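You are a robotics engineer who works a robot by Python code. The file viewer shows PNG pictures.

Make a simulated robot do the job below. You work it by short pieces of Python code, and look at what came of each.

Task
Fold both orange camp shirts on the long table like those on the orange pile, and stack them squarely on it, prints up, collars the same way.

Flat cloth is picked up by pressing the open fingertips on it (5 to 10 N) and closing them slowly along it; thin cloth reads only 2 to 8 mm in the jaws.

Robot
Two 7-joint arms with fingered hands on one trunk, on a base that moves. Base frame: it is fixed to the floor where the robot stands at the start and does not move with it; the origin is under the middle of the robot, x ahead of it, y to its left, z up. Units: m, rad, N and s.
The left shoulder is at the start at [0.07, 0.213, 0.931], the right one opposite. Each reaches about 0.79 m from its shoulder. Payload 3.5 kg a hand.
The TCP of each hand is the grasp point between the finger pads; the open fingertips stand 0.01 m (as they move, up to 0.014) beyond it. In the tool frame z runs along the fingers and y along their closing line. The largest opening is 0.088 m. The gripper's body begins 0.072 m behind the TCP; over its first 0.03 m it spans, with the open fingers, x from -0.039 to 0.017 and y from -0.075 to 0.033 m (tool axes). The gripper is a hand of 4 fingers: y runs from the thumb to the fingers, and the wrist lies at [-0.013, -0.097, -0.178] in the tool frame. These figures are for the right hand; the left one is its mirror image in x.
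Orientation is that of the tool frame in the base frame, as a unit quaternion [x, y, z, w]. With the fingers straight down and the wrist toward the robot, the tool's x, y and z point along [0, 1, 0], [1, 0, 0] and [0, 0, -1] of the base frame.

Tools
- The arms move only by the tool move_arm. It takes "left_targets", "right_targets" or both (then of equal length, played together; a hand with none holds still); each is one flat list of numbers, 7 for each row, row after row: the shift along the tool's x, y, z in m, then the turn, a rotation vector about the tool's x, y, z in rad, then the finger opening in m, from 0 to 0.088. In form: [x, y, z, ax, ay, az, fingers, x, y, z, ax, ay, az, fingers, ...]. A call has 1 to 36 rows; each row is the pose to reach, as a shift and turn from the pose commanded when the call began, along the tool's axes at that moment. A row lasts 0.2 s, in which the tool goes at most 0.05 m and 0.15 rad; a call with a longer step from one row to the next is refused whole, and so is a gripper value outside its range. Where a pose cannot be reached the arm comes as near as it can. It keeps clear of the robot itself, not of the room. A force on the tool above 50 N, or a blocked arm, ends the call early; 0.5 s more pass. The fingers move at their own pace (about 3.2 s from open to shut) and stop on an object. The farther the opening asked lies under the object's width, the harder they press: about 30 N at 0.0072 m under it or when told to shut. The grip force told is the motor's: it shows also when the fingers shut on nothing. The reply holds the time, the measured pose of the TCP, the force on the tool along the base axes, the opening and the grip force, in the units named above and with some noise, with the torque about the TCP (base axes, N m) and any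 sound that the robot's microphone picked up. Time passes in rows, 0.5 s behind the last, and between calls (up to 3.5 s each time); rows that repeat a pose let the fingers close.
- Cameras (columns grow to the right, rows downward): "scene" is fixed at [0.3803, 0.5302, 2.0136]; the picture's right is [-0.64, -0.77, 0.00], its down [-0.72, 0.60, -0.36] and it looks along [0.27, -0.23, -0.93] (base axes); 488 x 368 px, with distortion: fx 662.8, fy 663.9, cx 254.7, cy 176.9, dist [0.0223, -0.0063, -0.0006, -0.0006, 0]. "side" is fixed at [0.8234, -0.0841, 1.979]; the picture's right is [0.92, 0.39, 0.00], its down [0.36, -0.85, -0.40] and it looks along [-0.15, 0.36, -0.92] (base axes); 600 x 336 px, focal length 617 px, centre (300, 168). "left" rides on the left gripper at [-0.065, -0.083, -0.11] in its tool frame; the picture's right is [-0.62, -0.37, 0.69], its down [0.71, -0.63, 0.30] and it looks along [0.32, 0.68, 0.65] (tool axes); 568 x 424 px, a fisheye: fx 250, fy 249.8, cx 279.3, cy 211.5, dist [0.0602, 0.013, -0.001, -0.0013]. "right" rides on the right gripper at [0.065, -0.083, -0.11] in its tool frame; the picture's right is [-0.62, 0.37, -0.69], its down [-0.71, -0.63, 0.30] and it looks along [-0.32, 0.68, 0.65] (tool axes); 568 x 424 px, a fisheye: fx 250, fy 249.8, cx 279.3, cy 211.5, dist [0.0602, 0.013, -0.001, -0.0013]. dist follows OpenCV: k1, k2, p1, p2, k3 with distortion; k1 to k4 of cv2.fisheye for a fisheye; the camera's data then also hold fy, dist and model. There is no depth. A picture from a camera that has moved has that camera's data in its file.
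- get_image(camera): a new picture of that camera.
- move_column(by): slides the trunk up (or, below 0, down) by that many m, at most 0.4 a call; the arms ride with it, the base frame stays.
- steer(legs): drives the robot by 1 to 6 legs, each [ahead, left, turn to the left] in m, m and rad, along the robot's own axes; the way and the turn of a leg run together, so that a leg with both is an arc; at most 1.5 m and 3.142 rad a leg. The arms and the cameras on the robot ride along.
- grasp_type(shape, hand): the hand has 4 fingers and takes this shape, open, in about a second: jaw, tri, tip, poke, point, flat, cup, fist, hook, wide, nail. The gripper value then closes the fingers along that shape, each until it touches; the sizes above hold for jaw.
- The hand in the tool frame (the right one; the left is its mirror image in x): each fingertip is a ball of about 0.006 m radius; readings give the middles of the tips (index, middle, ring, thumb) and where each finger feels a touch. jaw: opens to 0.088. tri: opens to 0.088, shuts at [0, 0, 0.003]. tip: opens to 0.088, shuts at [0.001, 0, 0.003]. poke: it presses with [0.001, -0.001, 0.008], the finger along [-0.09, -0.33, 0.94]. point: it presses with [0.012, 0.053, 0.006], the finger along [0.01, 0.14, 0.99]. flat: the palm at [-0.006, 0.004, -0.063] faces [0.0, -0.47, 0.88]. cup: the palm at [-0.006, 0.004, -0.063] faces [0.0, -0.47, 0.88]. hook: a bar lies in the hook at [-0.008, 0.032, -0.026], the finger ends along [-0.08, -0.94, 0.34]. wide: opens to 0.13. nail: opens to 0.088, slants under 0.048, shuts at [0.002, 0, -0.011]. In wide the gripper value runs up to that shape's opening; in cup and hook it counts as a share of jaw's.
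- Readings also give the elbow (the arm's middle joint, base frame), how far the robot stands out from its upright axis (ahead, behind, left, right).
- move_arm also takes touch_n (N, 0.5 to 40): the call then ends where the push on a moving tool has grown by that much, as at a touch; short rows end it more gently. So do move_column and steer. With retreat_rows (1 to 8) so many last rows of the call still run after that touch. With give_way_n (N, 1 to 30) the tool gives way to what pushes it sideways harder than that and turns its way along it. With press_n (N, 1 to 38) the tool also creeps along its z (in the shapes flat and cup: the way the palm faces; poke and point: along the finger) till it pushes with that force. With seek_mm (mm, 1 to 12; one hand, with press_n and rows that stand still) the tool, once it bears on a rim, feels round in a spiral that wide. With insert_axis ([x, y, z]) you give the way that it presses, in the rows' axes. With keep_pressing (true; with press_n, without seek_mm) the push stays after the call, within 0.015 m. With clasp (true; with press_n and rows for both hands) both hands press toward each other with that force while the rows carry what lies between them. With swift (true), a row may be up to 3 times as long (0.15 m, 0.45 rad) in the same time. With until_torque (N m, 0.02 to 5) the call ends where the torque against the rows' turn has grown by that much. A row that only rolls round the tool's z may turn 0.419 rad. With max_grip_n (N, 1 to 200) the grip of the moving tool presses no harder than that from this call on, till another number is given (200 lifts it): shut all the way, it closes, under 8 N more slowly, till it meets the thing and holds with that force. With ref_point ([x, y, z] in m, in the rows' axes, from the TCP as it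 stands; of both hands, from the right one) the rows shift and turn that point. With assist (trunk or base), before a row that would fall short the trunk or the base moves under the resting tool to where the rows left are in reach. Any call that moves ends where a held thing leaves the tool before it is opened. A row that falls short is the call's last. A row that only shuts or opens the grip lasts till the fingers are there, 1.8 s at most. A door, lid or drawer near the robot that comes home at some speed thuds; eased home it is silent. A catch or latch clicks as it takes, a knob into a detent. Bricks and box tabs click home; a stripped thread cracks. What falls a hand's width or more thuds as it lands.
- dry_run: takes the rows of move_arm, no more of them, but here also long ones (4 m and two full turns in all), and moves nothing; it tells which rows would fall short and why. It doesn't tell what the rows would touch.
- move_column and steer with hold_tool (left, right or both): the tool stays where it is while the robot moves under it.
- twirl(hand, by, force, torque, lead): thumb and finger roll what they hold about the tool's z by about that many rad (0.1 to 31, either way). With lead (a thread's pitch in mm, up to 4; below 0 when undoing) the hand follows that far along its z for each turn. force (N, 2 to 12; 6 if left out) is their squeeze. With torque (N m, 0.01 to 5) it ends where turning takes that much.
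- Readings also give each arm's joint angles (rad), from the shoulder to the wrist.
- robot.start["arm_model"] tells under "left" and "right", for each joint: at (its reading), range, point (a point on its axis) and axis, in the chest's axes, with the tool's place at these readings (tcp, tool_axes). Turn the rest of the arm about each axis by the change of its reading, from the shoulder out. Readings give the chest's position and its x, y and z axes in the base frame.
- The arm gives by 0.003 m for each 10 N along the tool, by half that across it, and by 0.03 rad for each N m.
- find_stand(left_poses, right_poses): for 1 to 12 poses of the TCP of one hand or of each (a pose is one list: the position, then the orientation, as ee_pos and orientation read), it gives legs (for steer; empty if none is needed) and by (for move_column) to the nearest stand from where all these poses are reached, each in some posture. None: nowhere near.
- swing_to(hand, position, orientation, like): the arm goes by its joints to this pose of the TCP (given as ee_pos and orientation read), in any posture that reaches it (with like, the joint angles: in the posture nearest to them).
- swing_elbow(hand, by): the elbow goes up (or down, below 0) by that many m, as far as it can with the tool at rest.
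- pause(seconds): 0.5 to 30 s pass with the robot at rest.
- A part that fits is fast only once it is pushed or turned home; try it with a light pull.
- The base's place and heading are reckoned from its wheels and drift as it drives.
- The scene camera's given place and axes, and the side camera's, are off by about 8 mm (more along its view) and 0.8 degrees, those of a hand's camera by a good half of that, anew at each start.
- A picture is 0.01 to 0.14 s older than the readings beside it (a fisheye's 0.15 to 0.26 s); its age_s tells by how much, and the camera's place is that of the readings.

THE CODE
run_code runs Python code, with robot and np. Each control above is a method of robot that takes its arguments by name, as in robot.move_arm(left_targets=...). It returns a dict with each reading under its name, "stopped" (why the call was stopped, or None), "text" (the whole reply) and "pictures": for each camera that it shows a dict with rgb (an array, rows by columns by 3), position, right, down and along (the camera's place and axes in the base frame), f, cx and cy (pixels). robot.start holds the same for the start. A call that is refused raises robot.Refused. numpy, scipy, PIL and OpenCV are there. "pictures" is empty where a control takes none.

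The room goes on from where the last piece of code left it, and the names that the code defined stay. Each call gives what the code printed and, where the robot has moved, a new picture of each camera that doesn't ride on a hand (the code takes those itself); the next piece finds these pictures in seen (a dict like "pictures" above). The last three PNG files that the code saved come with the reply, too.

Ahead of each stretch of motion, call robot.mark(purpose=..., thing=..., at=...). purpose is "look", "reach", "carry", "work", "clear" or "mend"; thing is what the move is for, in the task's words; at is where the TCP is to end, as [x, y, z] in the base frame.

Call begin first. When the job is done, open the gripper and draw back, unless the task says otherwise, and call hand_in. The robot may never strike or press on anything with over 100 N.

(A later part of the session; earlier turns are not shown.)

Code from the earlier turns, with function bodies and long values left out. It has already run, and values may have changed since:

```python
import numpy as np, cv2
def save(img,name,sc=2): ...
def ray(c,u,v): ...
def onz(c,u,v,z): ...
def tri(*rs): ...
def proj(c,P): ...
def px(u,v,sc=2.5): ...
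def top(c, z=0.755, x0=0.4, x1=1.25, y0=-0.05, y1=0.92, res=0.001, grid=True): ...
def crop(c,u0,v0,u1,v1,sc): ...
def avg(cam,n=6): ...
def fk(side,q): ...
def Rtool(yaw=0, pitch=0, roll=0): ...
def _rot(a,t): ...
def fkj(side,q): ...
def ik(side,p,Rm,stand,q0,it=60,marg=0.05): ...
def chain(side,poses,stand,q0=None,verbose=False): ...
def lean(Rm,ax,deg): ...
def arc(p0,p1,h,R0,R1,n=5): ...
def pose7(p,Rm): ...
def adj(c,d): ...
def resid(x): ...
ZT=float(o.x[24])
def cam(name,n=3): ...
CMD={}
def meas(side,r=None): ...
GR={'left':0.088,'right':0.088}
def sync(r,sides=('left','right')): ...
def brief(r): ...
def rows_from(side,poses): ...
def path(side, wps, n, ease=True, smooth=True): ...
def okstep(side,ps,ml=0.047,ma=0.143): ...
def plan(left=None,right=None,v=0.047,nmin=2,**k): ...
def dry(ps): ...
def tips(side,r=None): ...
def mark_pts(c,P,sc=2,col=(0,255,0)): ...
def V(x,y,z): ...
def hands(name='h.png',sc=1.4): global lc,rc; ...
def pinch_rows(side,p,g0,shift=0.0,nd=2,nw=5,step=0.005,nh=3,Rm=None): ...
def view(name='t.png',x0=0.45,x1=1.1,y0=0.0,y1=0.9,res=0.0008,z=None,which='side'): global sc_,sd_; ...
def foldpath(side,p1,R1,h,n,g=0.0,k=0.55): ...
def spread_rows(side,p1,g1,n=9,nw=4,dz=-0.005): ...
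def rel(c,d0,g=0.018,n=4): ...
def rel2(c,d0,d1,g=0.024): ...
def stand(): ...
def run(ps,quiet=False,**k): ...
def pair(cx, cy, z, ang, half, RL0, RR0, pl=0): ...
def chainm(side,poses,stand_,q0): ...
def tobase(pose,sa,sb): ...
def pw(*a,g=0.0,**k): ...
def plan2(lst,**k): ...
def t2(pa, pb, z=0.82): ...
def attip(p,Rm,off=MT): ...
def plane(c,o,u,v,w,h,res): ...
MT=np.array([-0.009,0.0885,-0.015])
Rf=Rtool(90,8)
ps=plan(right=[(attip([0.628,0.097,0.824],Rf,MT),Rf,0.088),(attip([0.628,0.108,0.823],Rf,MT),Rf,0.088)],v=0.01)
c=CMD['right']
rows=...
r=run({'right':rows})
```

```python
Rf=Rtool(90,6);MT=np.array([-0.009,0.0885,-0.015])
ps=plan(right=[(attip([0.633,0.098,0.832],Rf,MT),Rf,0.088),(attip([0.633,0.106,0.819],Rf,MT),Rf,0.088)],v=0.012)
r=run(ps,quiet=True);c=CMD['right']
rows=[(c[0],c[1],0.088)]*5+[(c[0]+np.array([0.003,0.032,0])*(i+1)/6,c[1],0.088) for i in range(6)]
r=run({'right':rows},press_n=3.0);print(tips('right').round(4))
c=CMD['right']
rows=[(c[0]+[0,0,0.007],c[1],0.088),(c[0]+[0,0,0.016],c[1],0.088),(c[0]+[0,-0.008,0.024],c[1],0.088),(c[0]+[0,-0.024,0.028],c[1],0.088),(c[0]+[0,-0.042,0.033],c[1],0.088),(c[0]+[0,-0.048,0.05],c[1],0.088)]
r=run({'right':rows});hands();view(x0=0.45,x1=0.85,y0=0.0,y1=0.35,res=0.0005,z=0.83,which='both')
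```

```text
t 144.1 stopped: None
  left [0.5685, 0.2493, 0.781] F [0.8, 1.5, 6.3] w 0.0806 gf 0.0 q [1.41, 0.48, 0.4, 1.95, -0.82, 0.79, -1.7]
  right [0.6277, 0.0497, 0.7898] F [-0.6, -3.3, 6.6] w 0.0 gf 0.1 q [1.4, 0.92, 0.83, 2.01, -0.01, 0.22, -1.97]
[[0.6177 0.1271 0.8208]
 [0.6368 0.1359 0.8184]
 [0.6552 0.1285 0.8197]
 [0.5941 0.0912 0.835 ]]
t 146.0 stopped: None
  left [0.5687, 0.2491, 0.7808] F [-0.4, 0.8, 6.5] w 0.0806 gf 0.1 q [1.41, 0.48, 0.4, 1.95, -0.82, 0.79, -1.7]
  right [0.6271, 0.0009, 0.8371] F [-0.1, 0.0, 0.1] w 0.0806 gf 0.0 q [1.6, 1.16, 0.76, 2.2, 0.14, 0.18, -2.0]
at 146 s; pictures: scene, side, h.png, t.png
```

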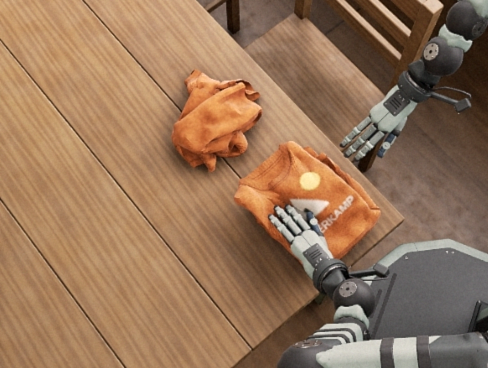

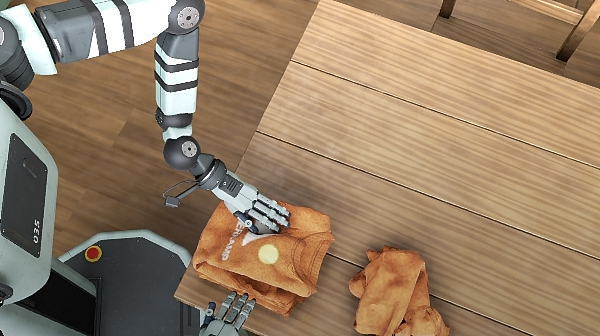

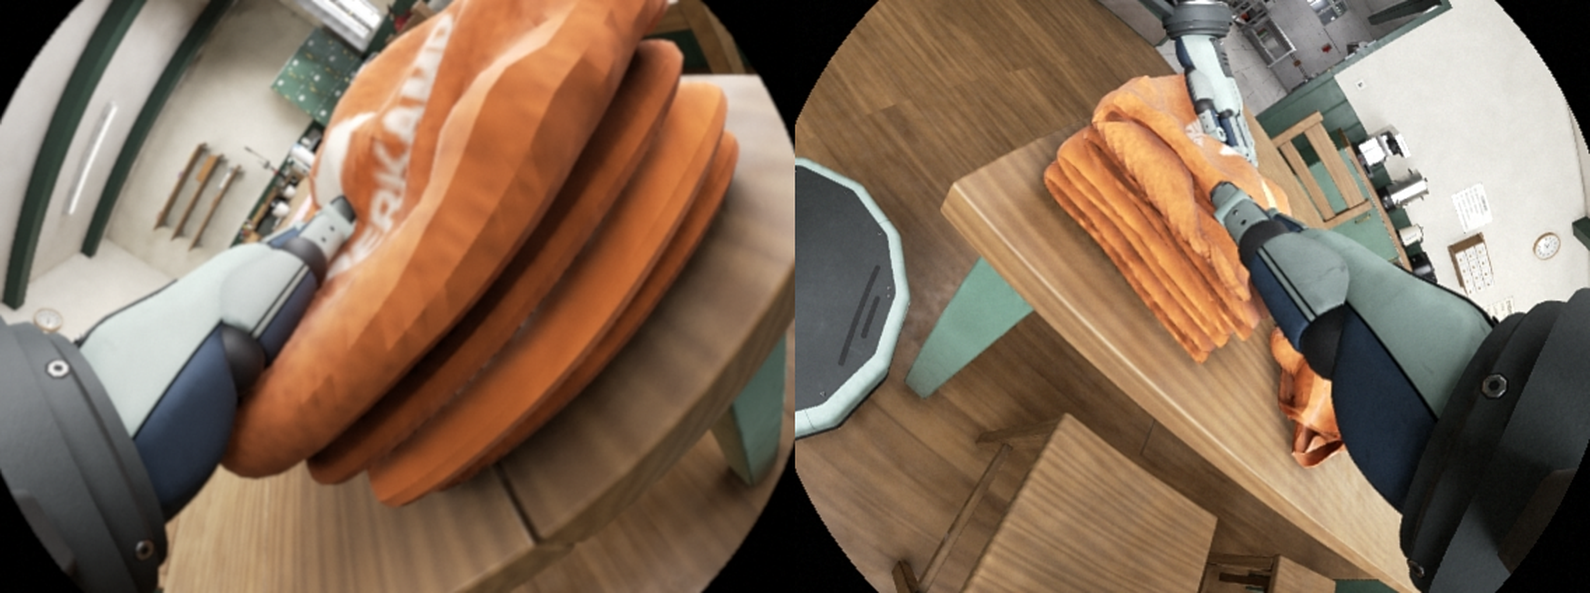

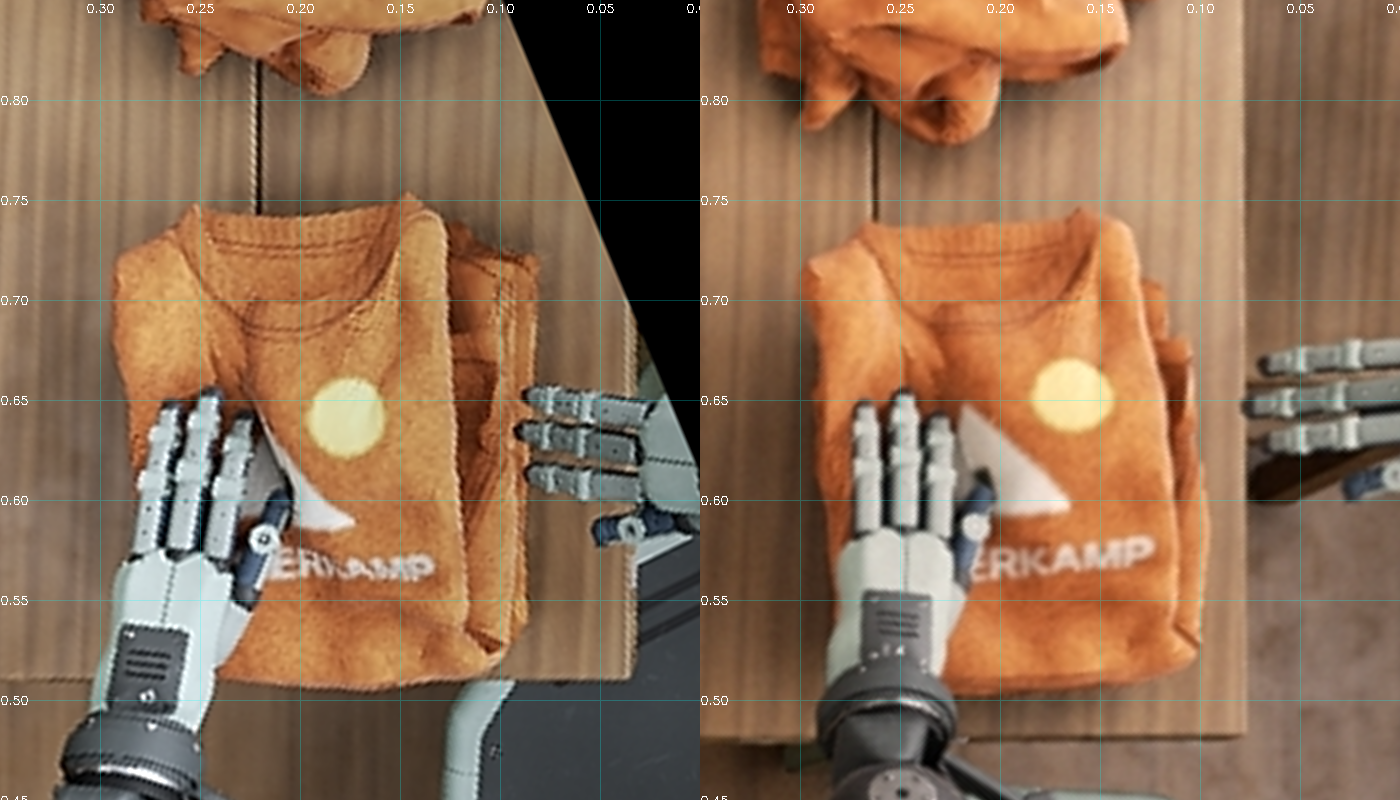

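```python
Rf=Rtool(90,18)
ps=plan(right=[(attip([0.655,0.12,0.885],Rf,MT),Rf,0.088),(attip([0.66,0.172,0.872],Rf,MT),Rf,0.088),(attip([0.66,0.174,0.845],Rf,MT),Rf,0.088),(attip([0.661,0.153,0.841],Rf,MT),Rf,0.088)],v=0.018)
r=dry(ps)
robot.mark(purpose='mend',thing='smooth the folded shirt on the pile',at=ps['right'][-1][0].tolist())
r=run(ps);print(tips('right').round(4));hands();view(x0=0.45,x1=0.85,y0=0.0,y1=0.35,res=0.0005,z=0.83,which='both')
```

```text
15 rows; dry: every row is in reach
right fingertips at the last pose, as now bent (base frame): [[0.642, 0.144, 0.842], [0.661, 0.152, 0.836], [0.679, 0.146, 0.842], [0.618, 0.106, 0.851]]
t 149.6 stopped: None
  left [0.5688, 0.2493, 0.7813] F [0.2, 0.8, 6.1] w 0.0 gf 0.0 q [1.41, 0.48, 0.4, 1.95, -0.82, 0.79, -1.7]
  right [0.6514, 0.0736, 0.7984] F [0.0, 0.0, 0.2] w 0.0806 gf 0.0 q [1.34, 0.92, 0.83, 1.9, -0.22, 0.06, -2.02]
[[0.6423 0.1439 0.8421]
 [0.6608 0.1529 0.8377]
 [0.679  0.1456 0.8422]
 [0.6179 0.106  0.8505]]
at 150 s; pictures: scene, side, h.png, t.png
```

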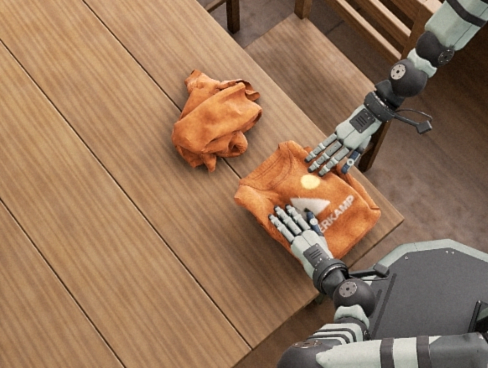

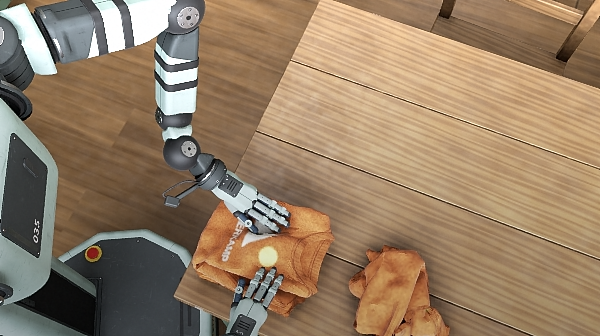

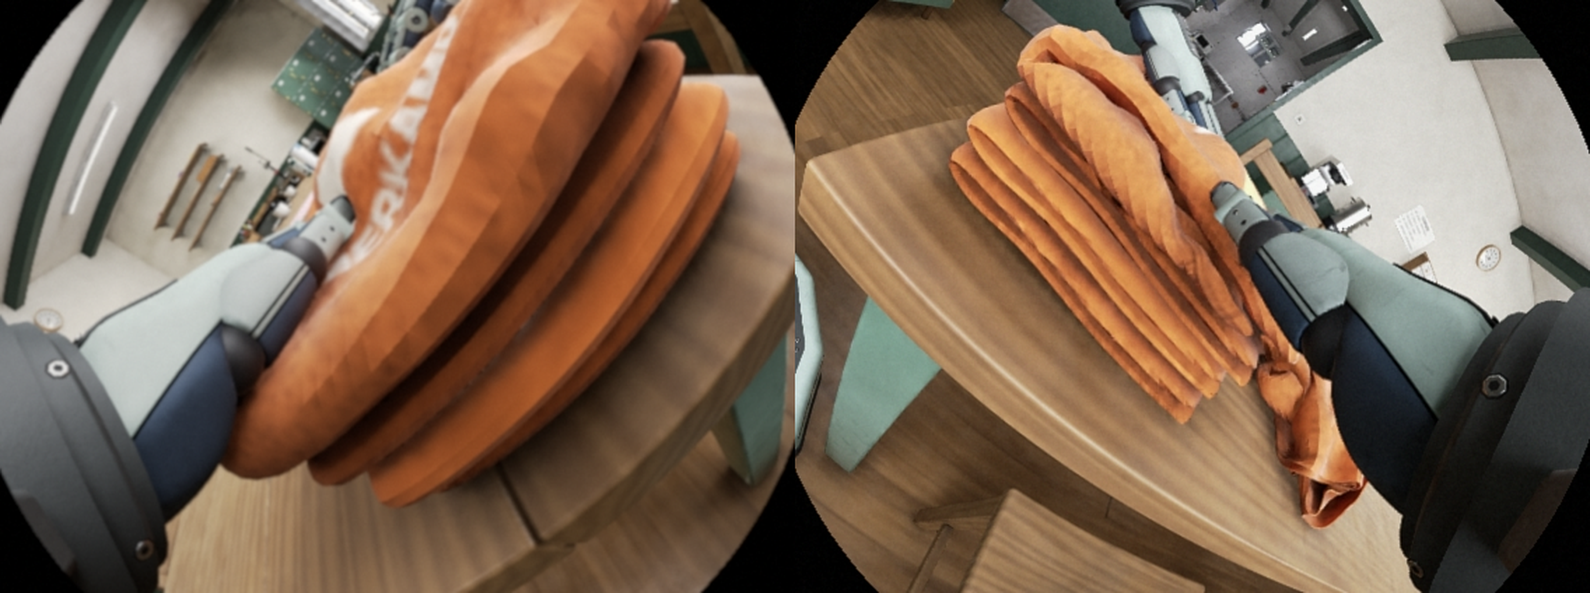

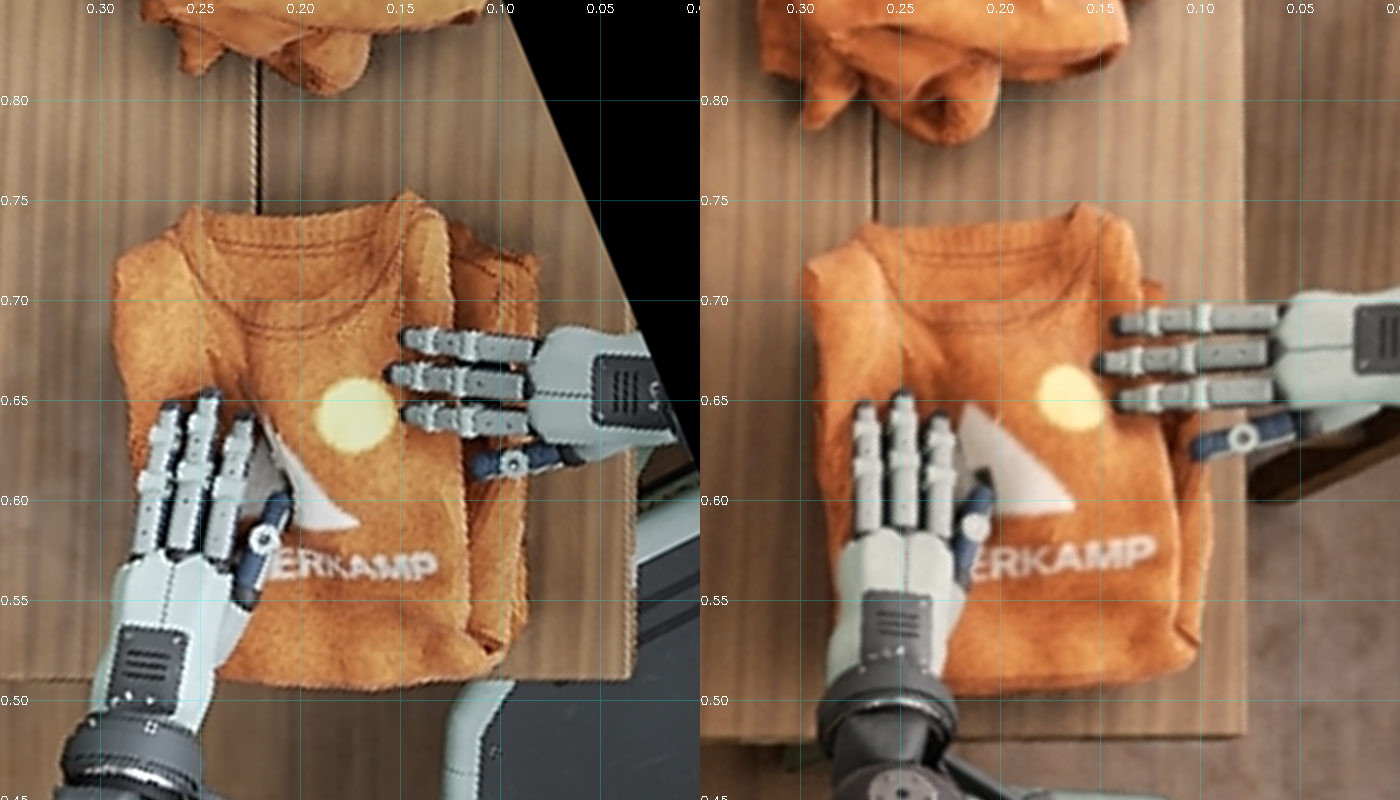

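```python
CMD['left']=meas('left');c=CMD['left']
robot.mark(purpose='clear',thing='folded shirt on the pile',at=[0.60,0.36,0.88])
ps=plan(left=[(c[0]+[0,0,0.03],c[1],0.088),(c[0]+[0.005,0.02,0.075],c[1],0.088),(np.array([0.62,0.37,0.89]),Rtool(-25,5),0.088)],v=0.04)
r=run(ps);hands();view(x0=0.45,x1=0.85,y0=0.0,y1=0.35,res=0.0005,z=0.835,which='both')
```

```text
t 152.7 stopped: None
  left [0.6208, 0.3681, 0.8852] F [0.5, -0.3, 0.0] w 0.0806 gf 0.0 q [2.01, 0.52, 0.28, 1.74, -0.23, -0.07, -1.29]
  right [0.6517, 0.0739, 0.7983] F [0.0, 0.1, 0.2] w 0.0806 gf 0.1 q [1.34, 0.92, 0.83, 1.9, -0.22, 0.06, -2.02]
at 153 s; pictures: scene, side, h.png, t.png
```

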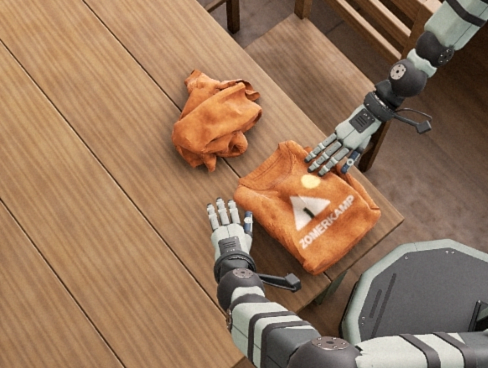

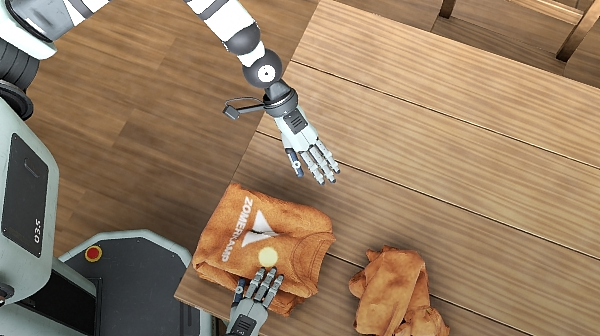

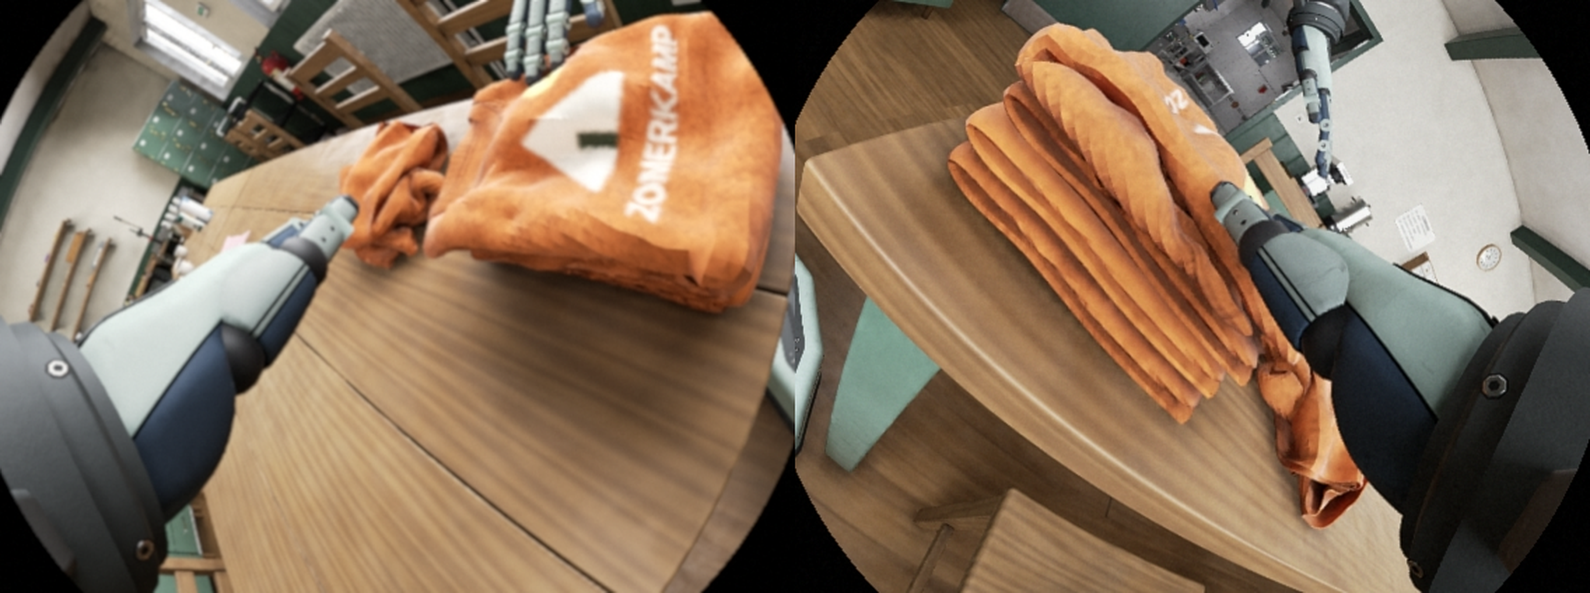

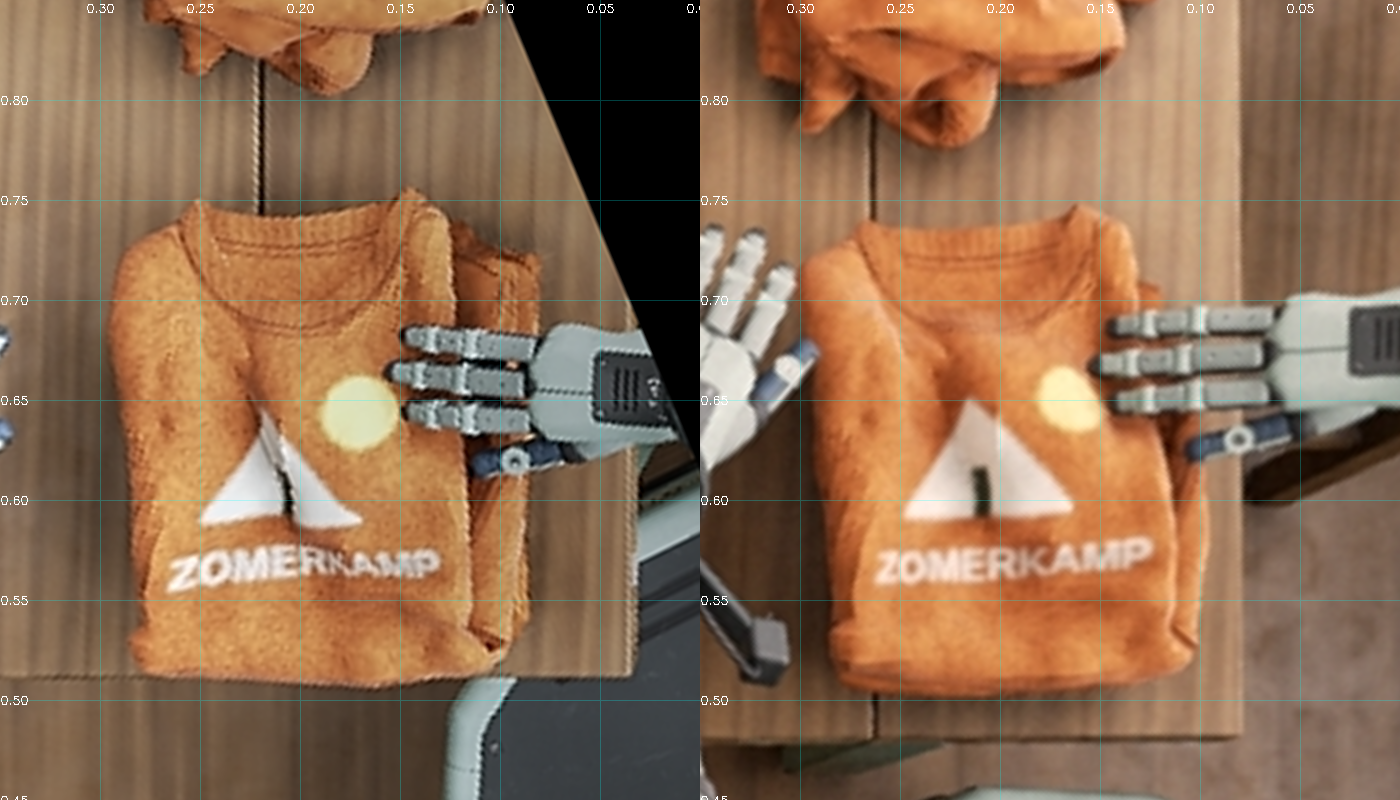

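```python
Rf=Rtool(90,20)
robot.mark(purpose='mend',thing='square and flatten the folded shirt on the pile',at=attip([0.635,0.2,0.83],Rf,MT).tolist())
ps=plan(right=[(attip([0.655,0.16,0.868],Rf,MT),Rf,0.088),(attip([0.635,0.212,0.872],Rf,MT),Rf,0.088),(attip([0.635,0.214,0.838],Rf,MT),Rf,0.088)],v=0.022)
r=run(ps,quiet=True);c=CMD['right']
r=run({'right':[(c[0],c[1],0.088)]*7+[(c[0]+[0,-0.004,0],c[1],0.088),(c[0]+[0,-0.008,0],c[1],0.088)]},press_n=5);print(tips('right').round(4))
c=CMD['right']
r=run(plan(right=[(c[0]+[0,0,0.035],c[1],0.088),(c[0]+[0.02,-0.06,0.09],Rtool(80,8),0.088),(np.array([0.70,-0.03,0.92]),Rtool(60,0),0.088)],v=0.04))
hands();view(x0=0.45,x1=1.1,y0=0.0,y1=0.4,res=0.0006,z=0.835,which='both')
```

```text
t 157.3 stopped: None
  left [0.6206, 0.3684, 0.8851] F [0.5, -0.2, -0.1] w 0.0806 gf 0.2 q [2.01, 0.52, 0.28, 1.74, -0.23, -0.07, -1.29]
  right [0.6255, 0.1273, 0.784] F [0.0, 1.1, 1.4] w 0.0 gf 0.1 q [1.24, 0.75, 0.88, 1.84, -0.29, 0.16, -2.01]
[[0.6154 0.1968 0.8315]
 [0.6347 0.206  0.8302]
 [0.6519 0.1967 0.8318]
 [0.5921 0.1576 0.8374]]
t 159.6 stopped: None
  left [0.621, 0.3682, 0.885] F [0.6, -0.1, -0.1] w 0.0806 gf 0.0 q [2.01, 0.52, 0.28, 1.74, -0.23, -0.07, -1.29]
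  right [0.7, -0.0297, 0.9206] F [-0.2, -0.2, 0.1] w 0.0 gf 0.0 q [1.98, 1.29, 0.83, 2.32, 0.6, 0.36, -1.34]
at 160 s; pictures: scene, side, h.png, t.png
```

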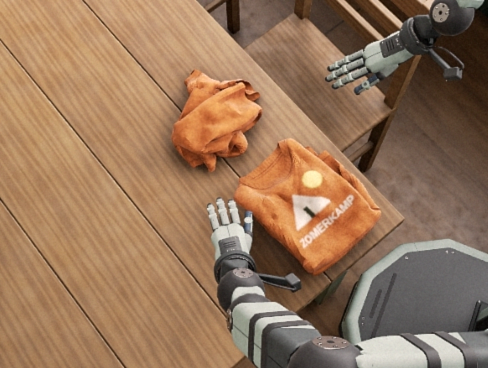

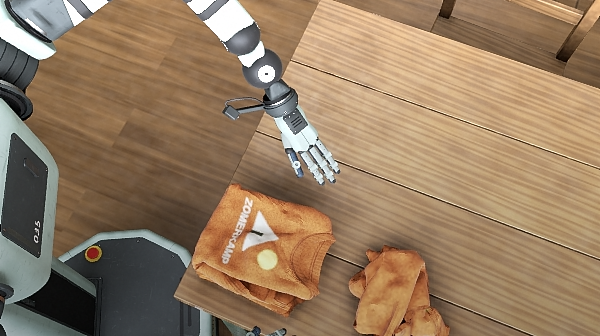

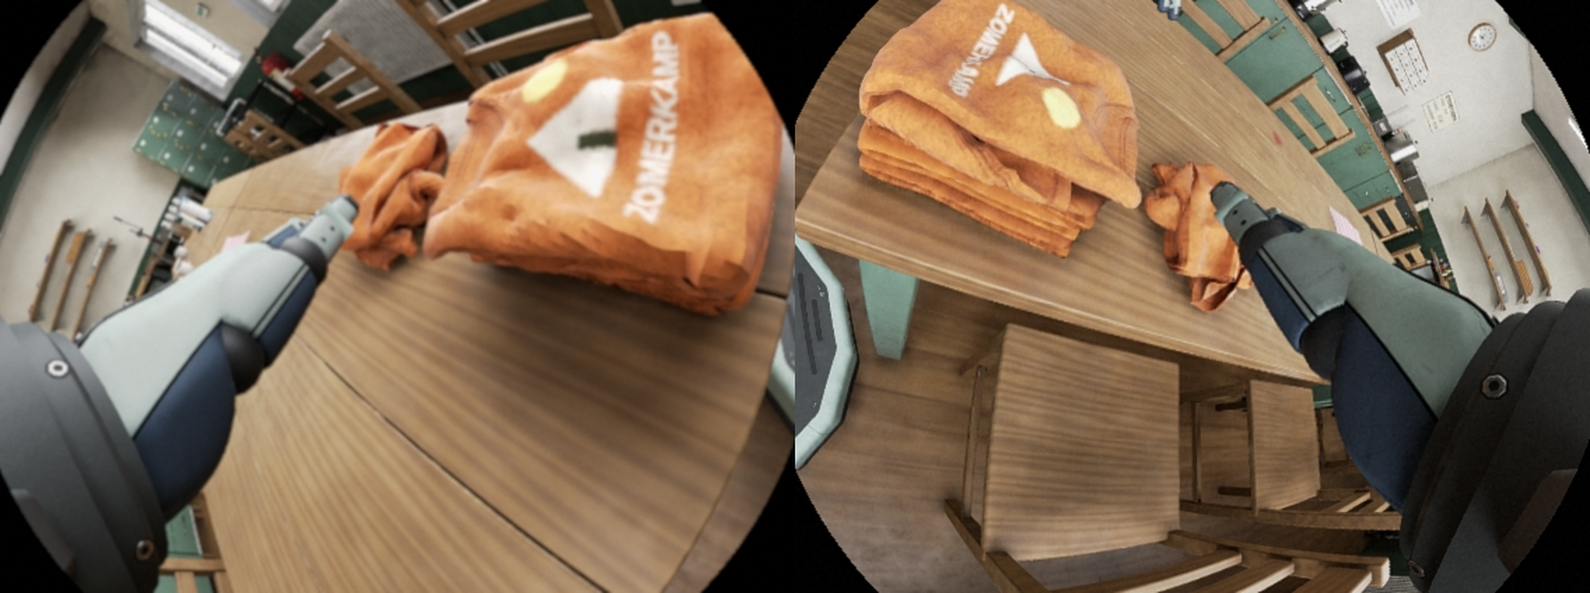

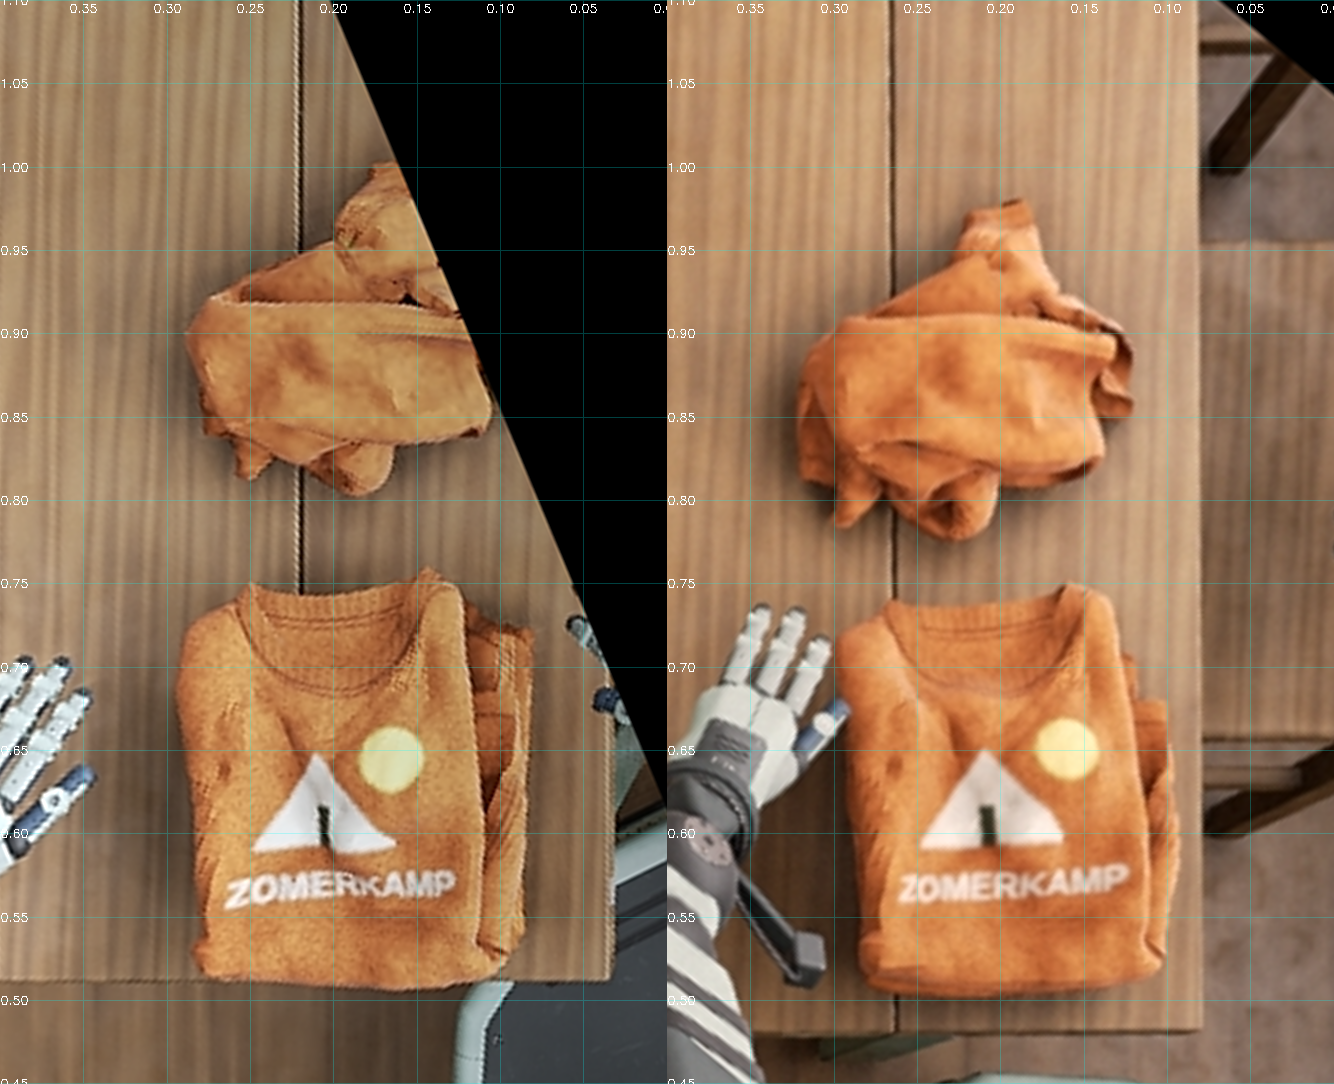

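```python
sc_=cam('scene',8);sd_=cam('side',8)
save(crop(sc_,165,60,275,180,9),'a.png',1)
save(crop(sd_,340,235,460,336,9),'b.png',1)
robot.mark(purpose='reach',thing='crumpled orange camp shirt',at=[0.74,0.23,0.92])
r=robot.grasp_type(shape='jaw',hand='left');r=robot.grasp_type(shape='jaw',hand='right')
r=robot.steer(legs=[[0.02,0.236,-0.476],[0.135,0.245,0.0]]);sync(r);brief(r);print(r['robot x, y, heading'],stand());GR.update(left=0.088,right=0.088);hands()
```

```text
t 165.4 stopped: None
  left [0.8535, 0.615, 0.885] F [0.3, -0.4, 0.0] w 0.0853 gf 0.0 q [2.01, 0.52, 0.28, 1.74, -0.23, -0.07, -1.29]
  right [0.7367, 0.226, 0.9206] F [-0.4, -0.2, 0.0] w 0.0828 gf 0.1 q [1.98, 1.29, 0.83, 2.32, 0.6, 0.36, -1.34]
[0.3351, 0.4508, -0.001] (0.338, 0.4521, np.float64(0.005729577932209639), 1.2104)
at 165 s; pictures: scene, side, a.png, b.png, h.png
```

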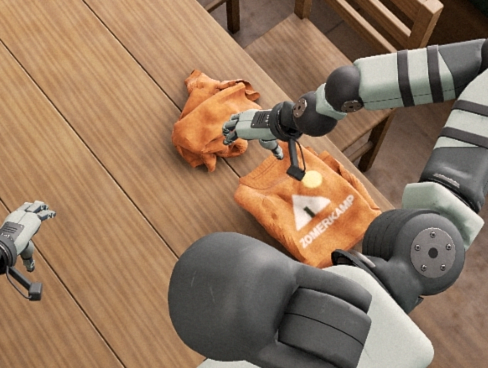

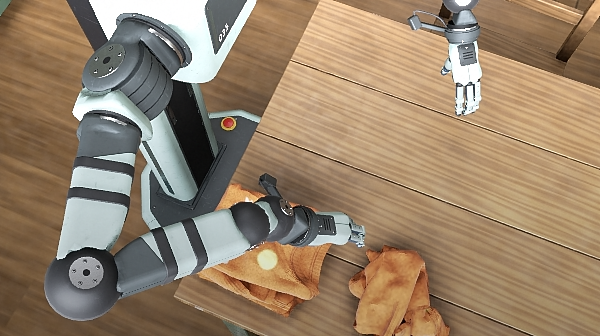

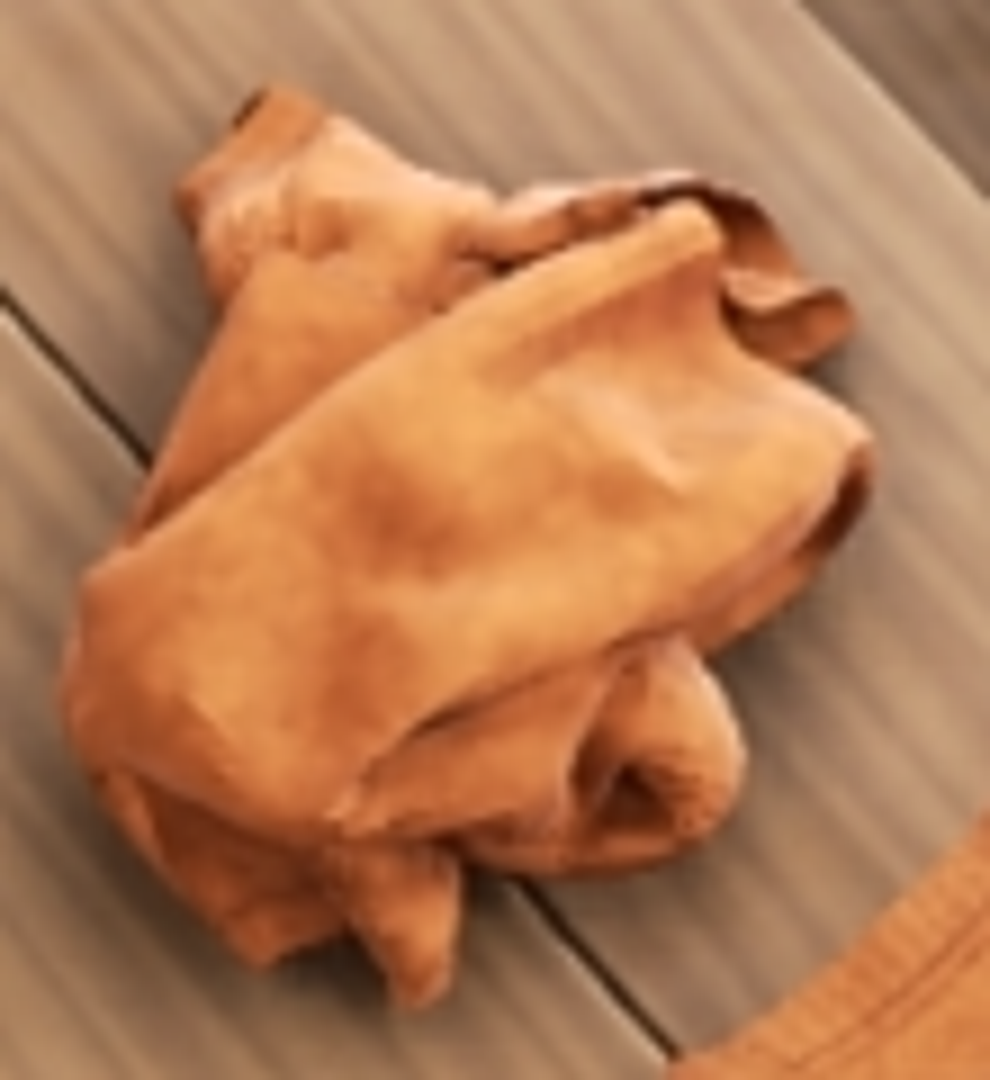

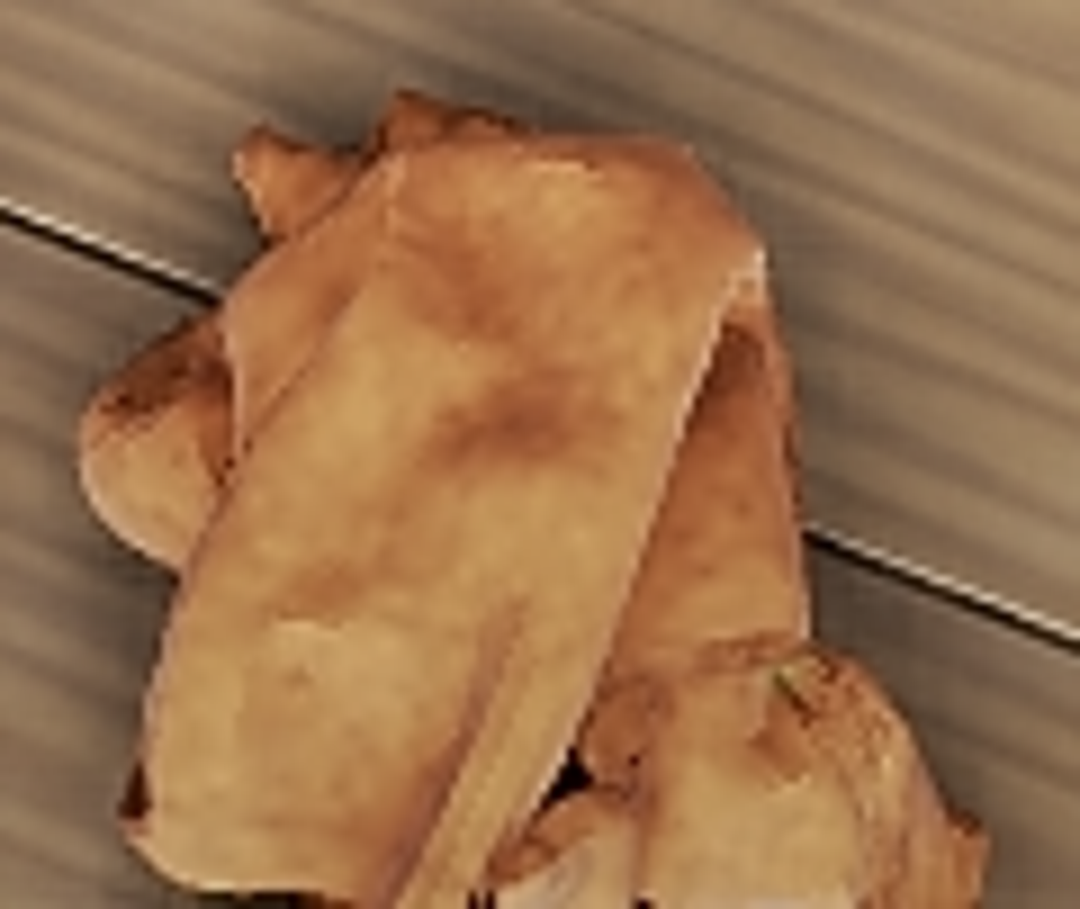

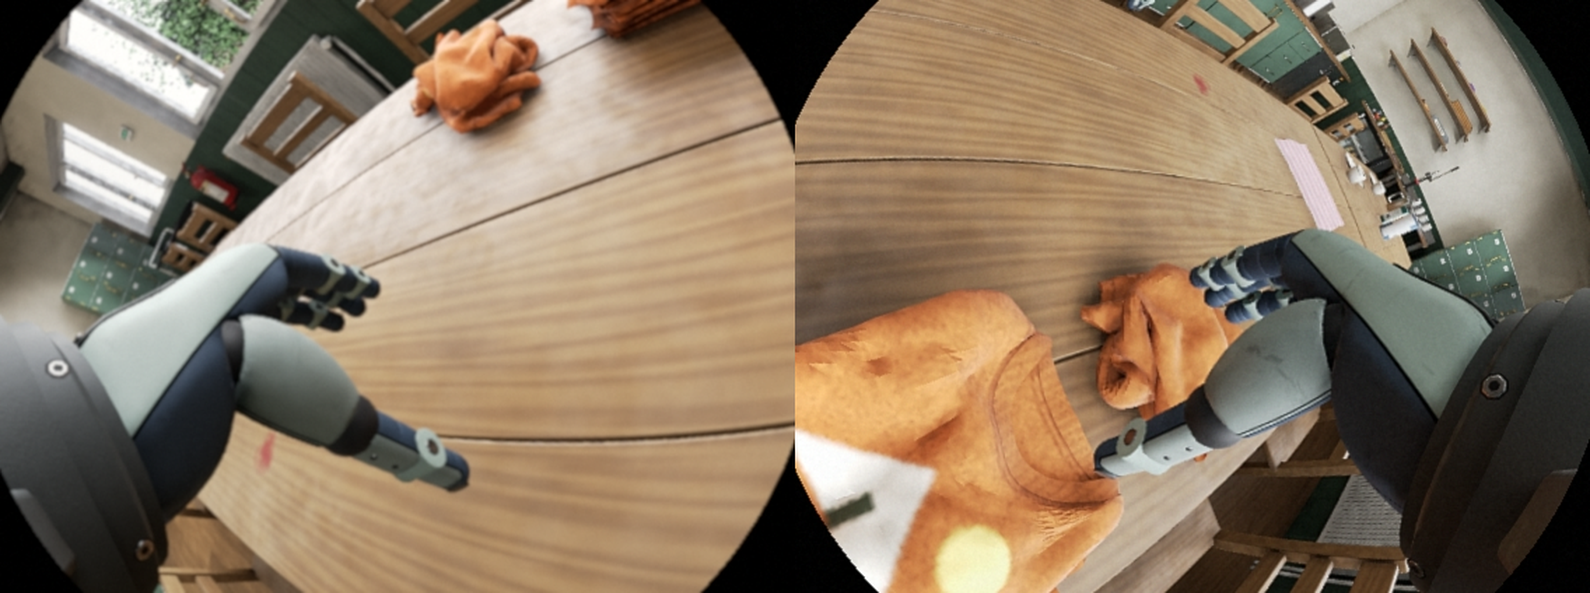

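```python
ps=plan(right=[(np.array([0.82,0.14,0.925]),Rtool(25),0.06),(np.array([0.93,0.07,0.90]),Rtool(15),0.045)])
r=dry(ps)
if 'every row' in r['text']:
    r=run(ps);rc=avg('right',5);save(rc['rgb'],'a.png',2.4)
    save(top(rc,0.785,0.78,1.06,0.05,0.33,0.0003),'b.png',1)
```

```text
7 rows; dry: every row is in reach
right fingertips at the last pose, as now bent (base frame): [[0.977, 0.088, 0.899], [0.981, 0.075, 0.898], [0.985, 0.061, 0.901], [0.882, 0.058, 0.9]]
t 167.8 stopped: None
  left [0.8537, 0.6149, 0.8849] F [0.3, -0.4, -0.1] w 0.0853 gf 0.1 q [2.01, 0.52, 0.28, 1.74, -0.23, -0.07, -1.29]
  right [0.9306, 0.0708, 0.8996] F [0.0, -0.3, 0.0] w 0.0451 gf 0.1 q [1.78, 0.97, 0.87, 1.33, 0.44, -0.12, -1.34]
at 168 s; pictures: scene, side, a.png, b.png
```

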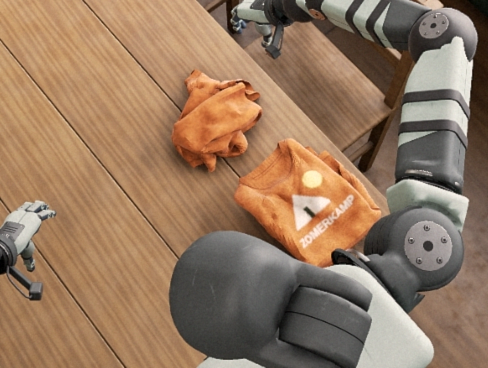

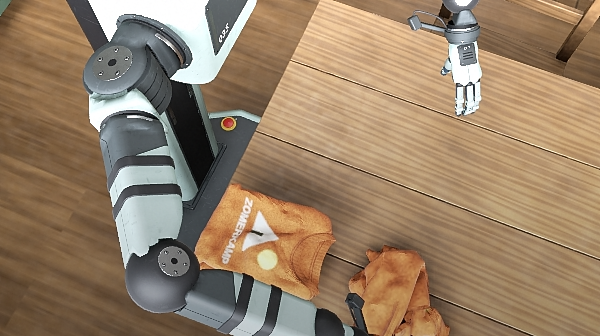

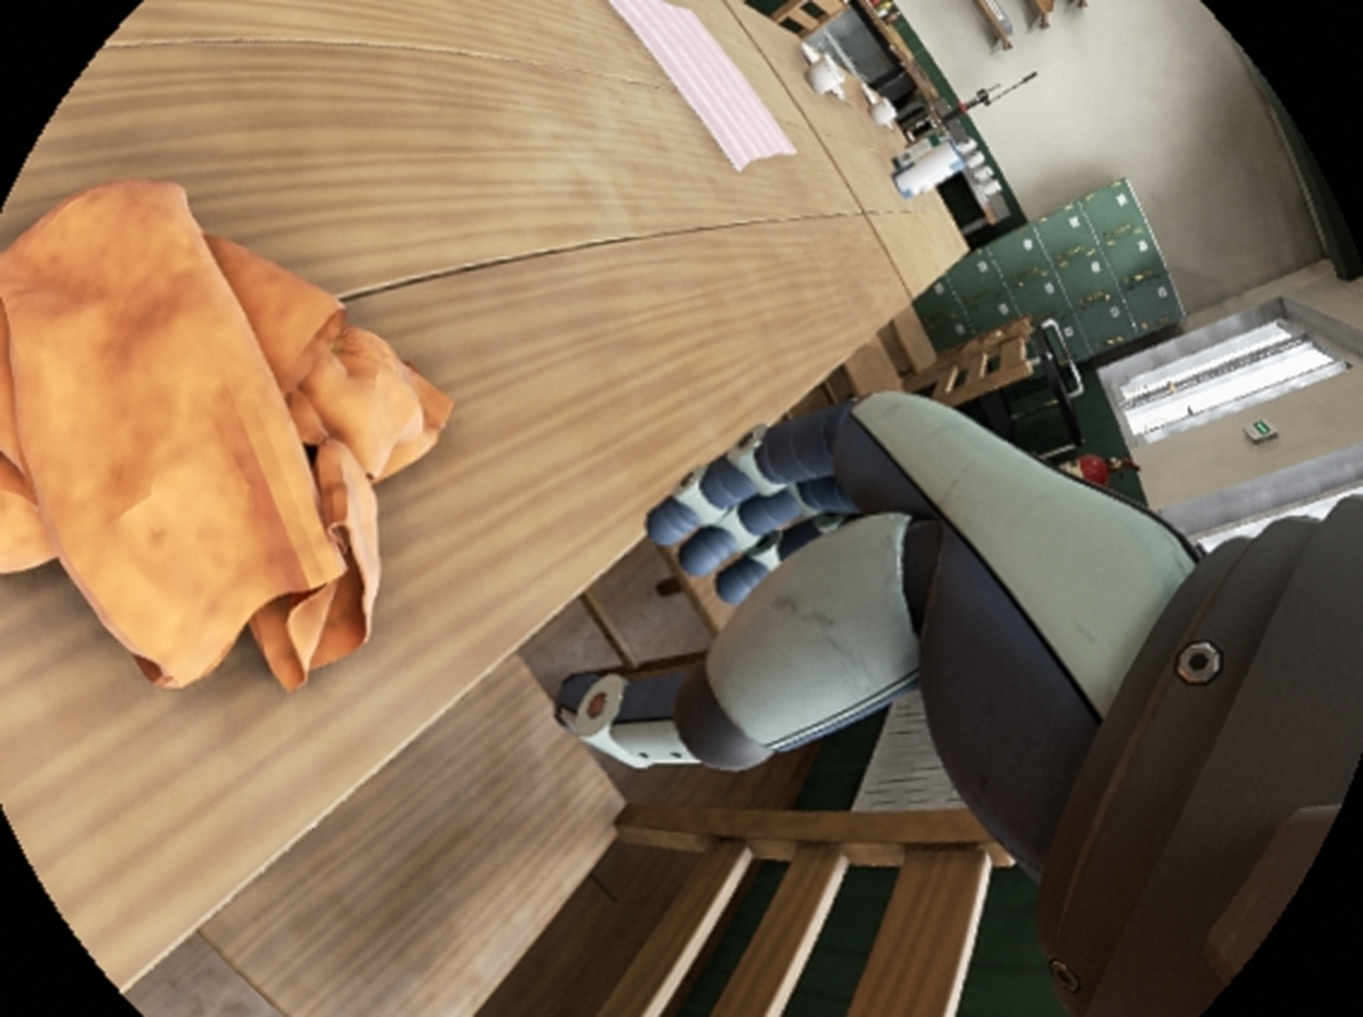

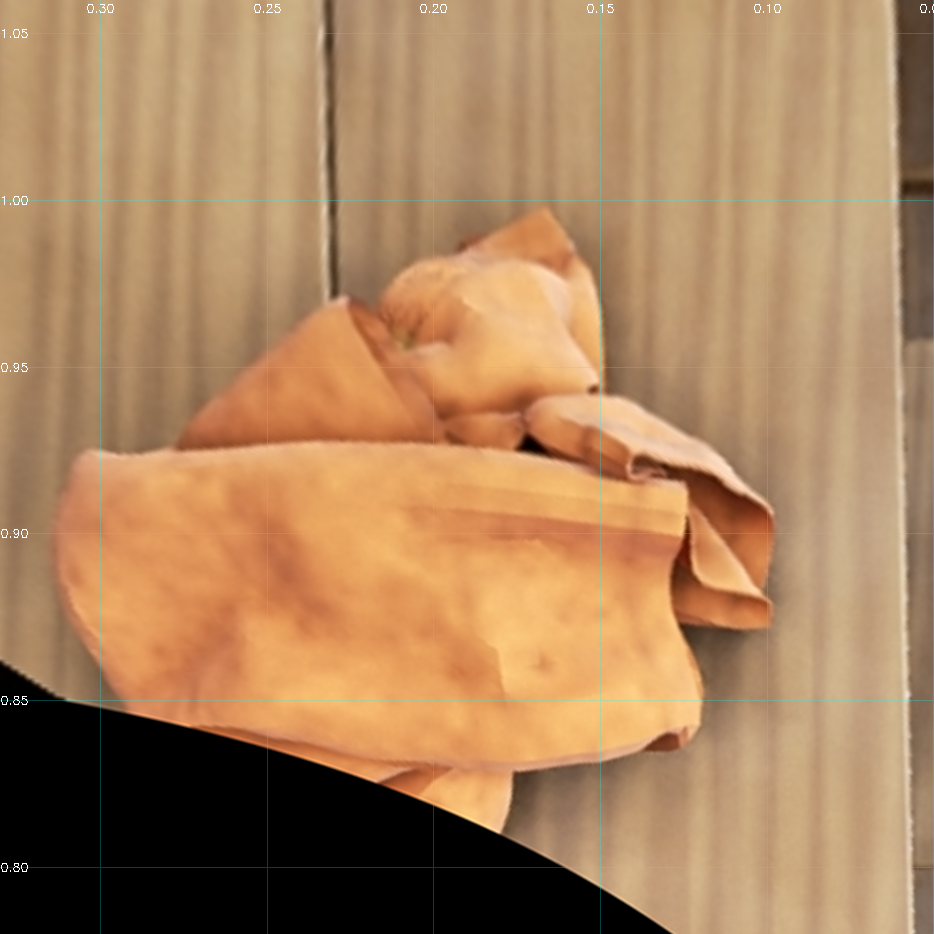

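```python
def cs(u,v): return (165+(u+.5)/9-.5,60+(v+.5)/9-.5)
def cd(u,v): return (340+(u+.5)/9-.5,235+(v+.5)/9-.5)
for n,a,b in (('corner',cs(712,218),px(345,568,2.4)),('nearcorner',cs(868,445),px(172,686,2.4)),('lowtip',cs(852,312),px(292,688,2.4)),('sleeve',cs(275,88),px(452,402,2.4)),('farleft',cs(85,582),px(183,186,2.4))):
    p,e=tri(ray(sc_,*a),ray(rc,*b));print(n,p.round(4),np.round(e,4))
print(tri(ray(sc_,*cs(85,582)),ray(sd_,*cd(762,250))))
save(top(rc,ZT,0.75,1.15,0.0,0.5,0.0006),'b.png',1)
save(crop(rc,20,110,220,300,5.5),'a.png',1)
```

```text
corner [0.903  0.1233 0.8122] [0.002 0.002]
nearcorner [0.8419 0.1233 0.7879] [0.0019 0.0019]
lowtip [0.8771 0.0996 0.7726] [0.0011 0.0011]
sleeve [1.0075 0.1692 0.7744] [0.0022 0.0022]
farleft [0.9189 0.2873 0.8066] [0.0023 0.0023]
(array([0.92498179, 0.2854881 , 0.79835314]), [0.00015753526926656718, 0.00015753526926638823])
at 168 s; pictures: b.png, a.png
```

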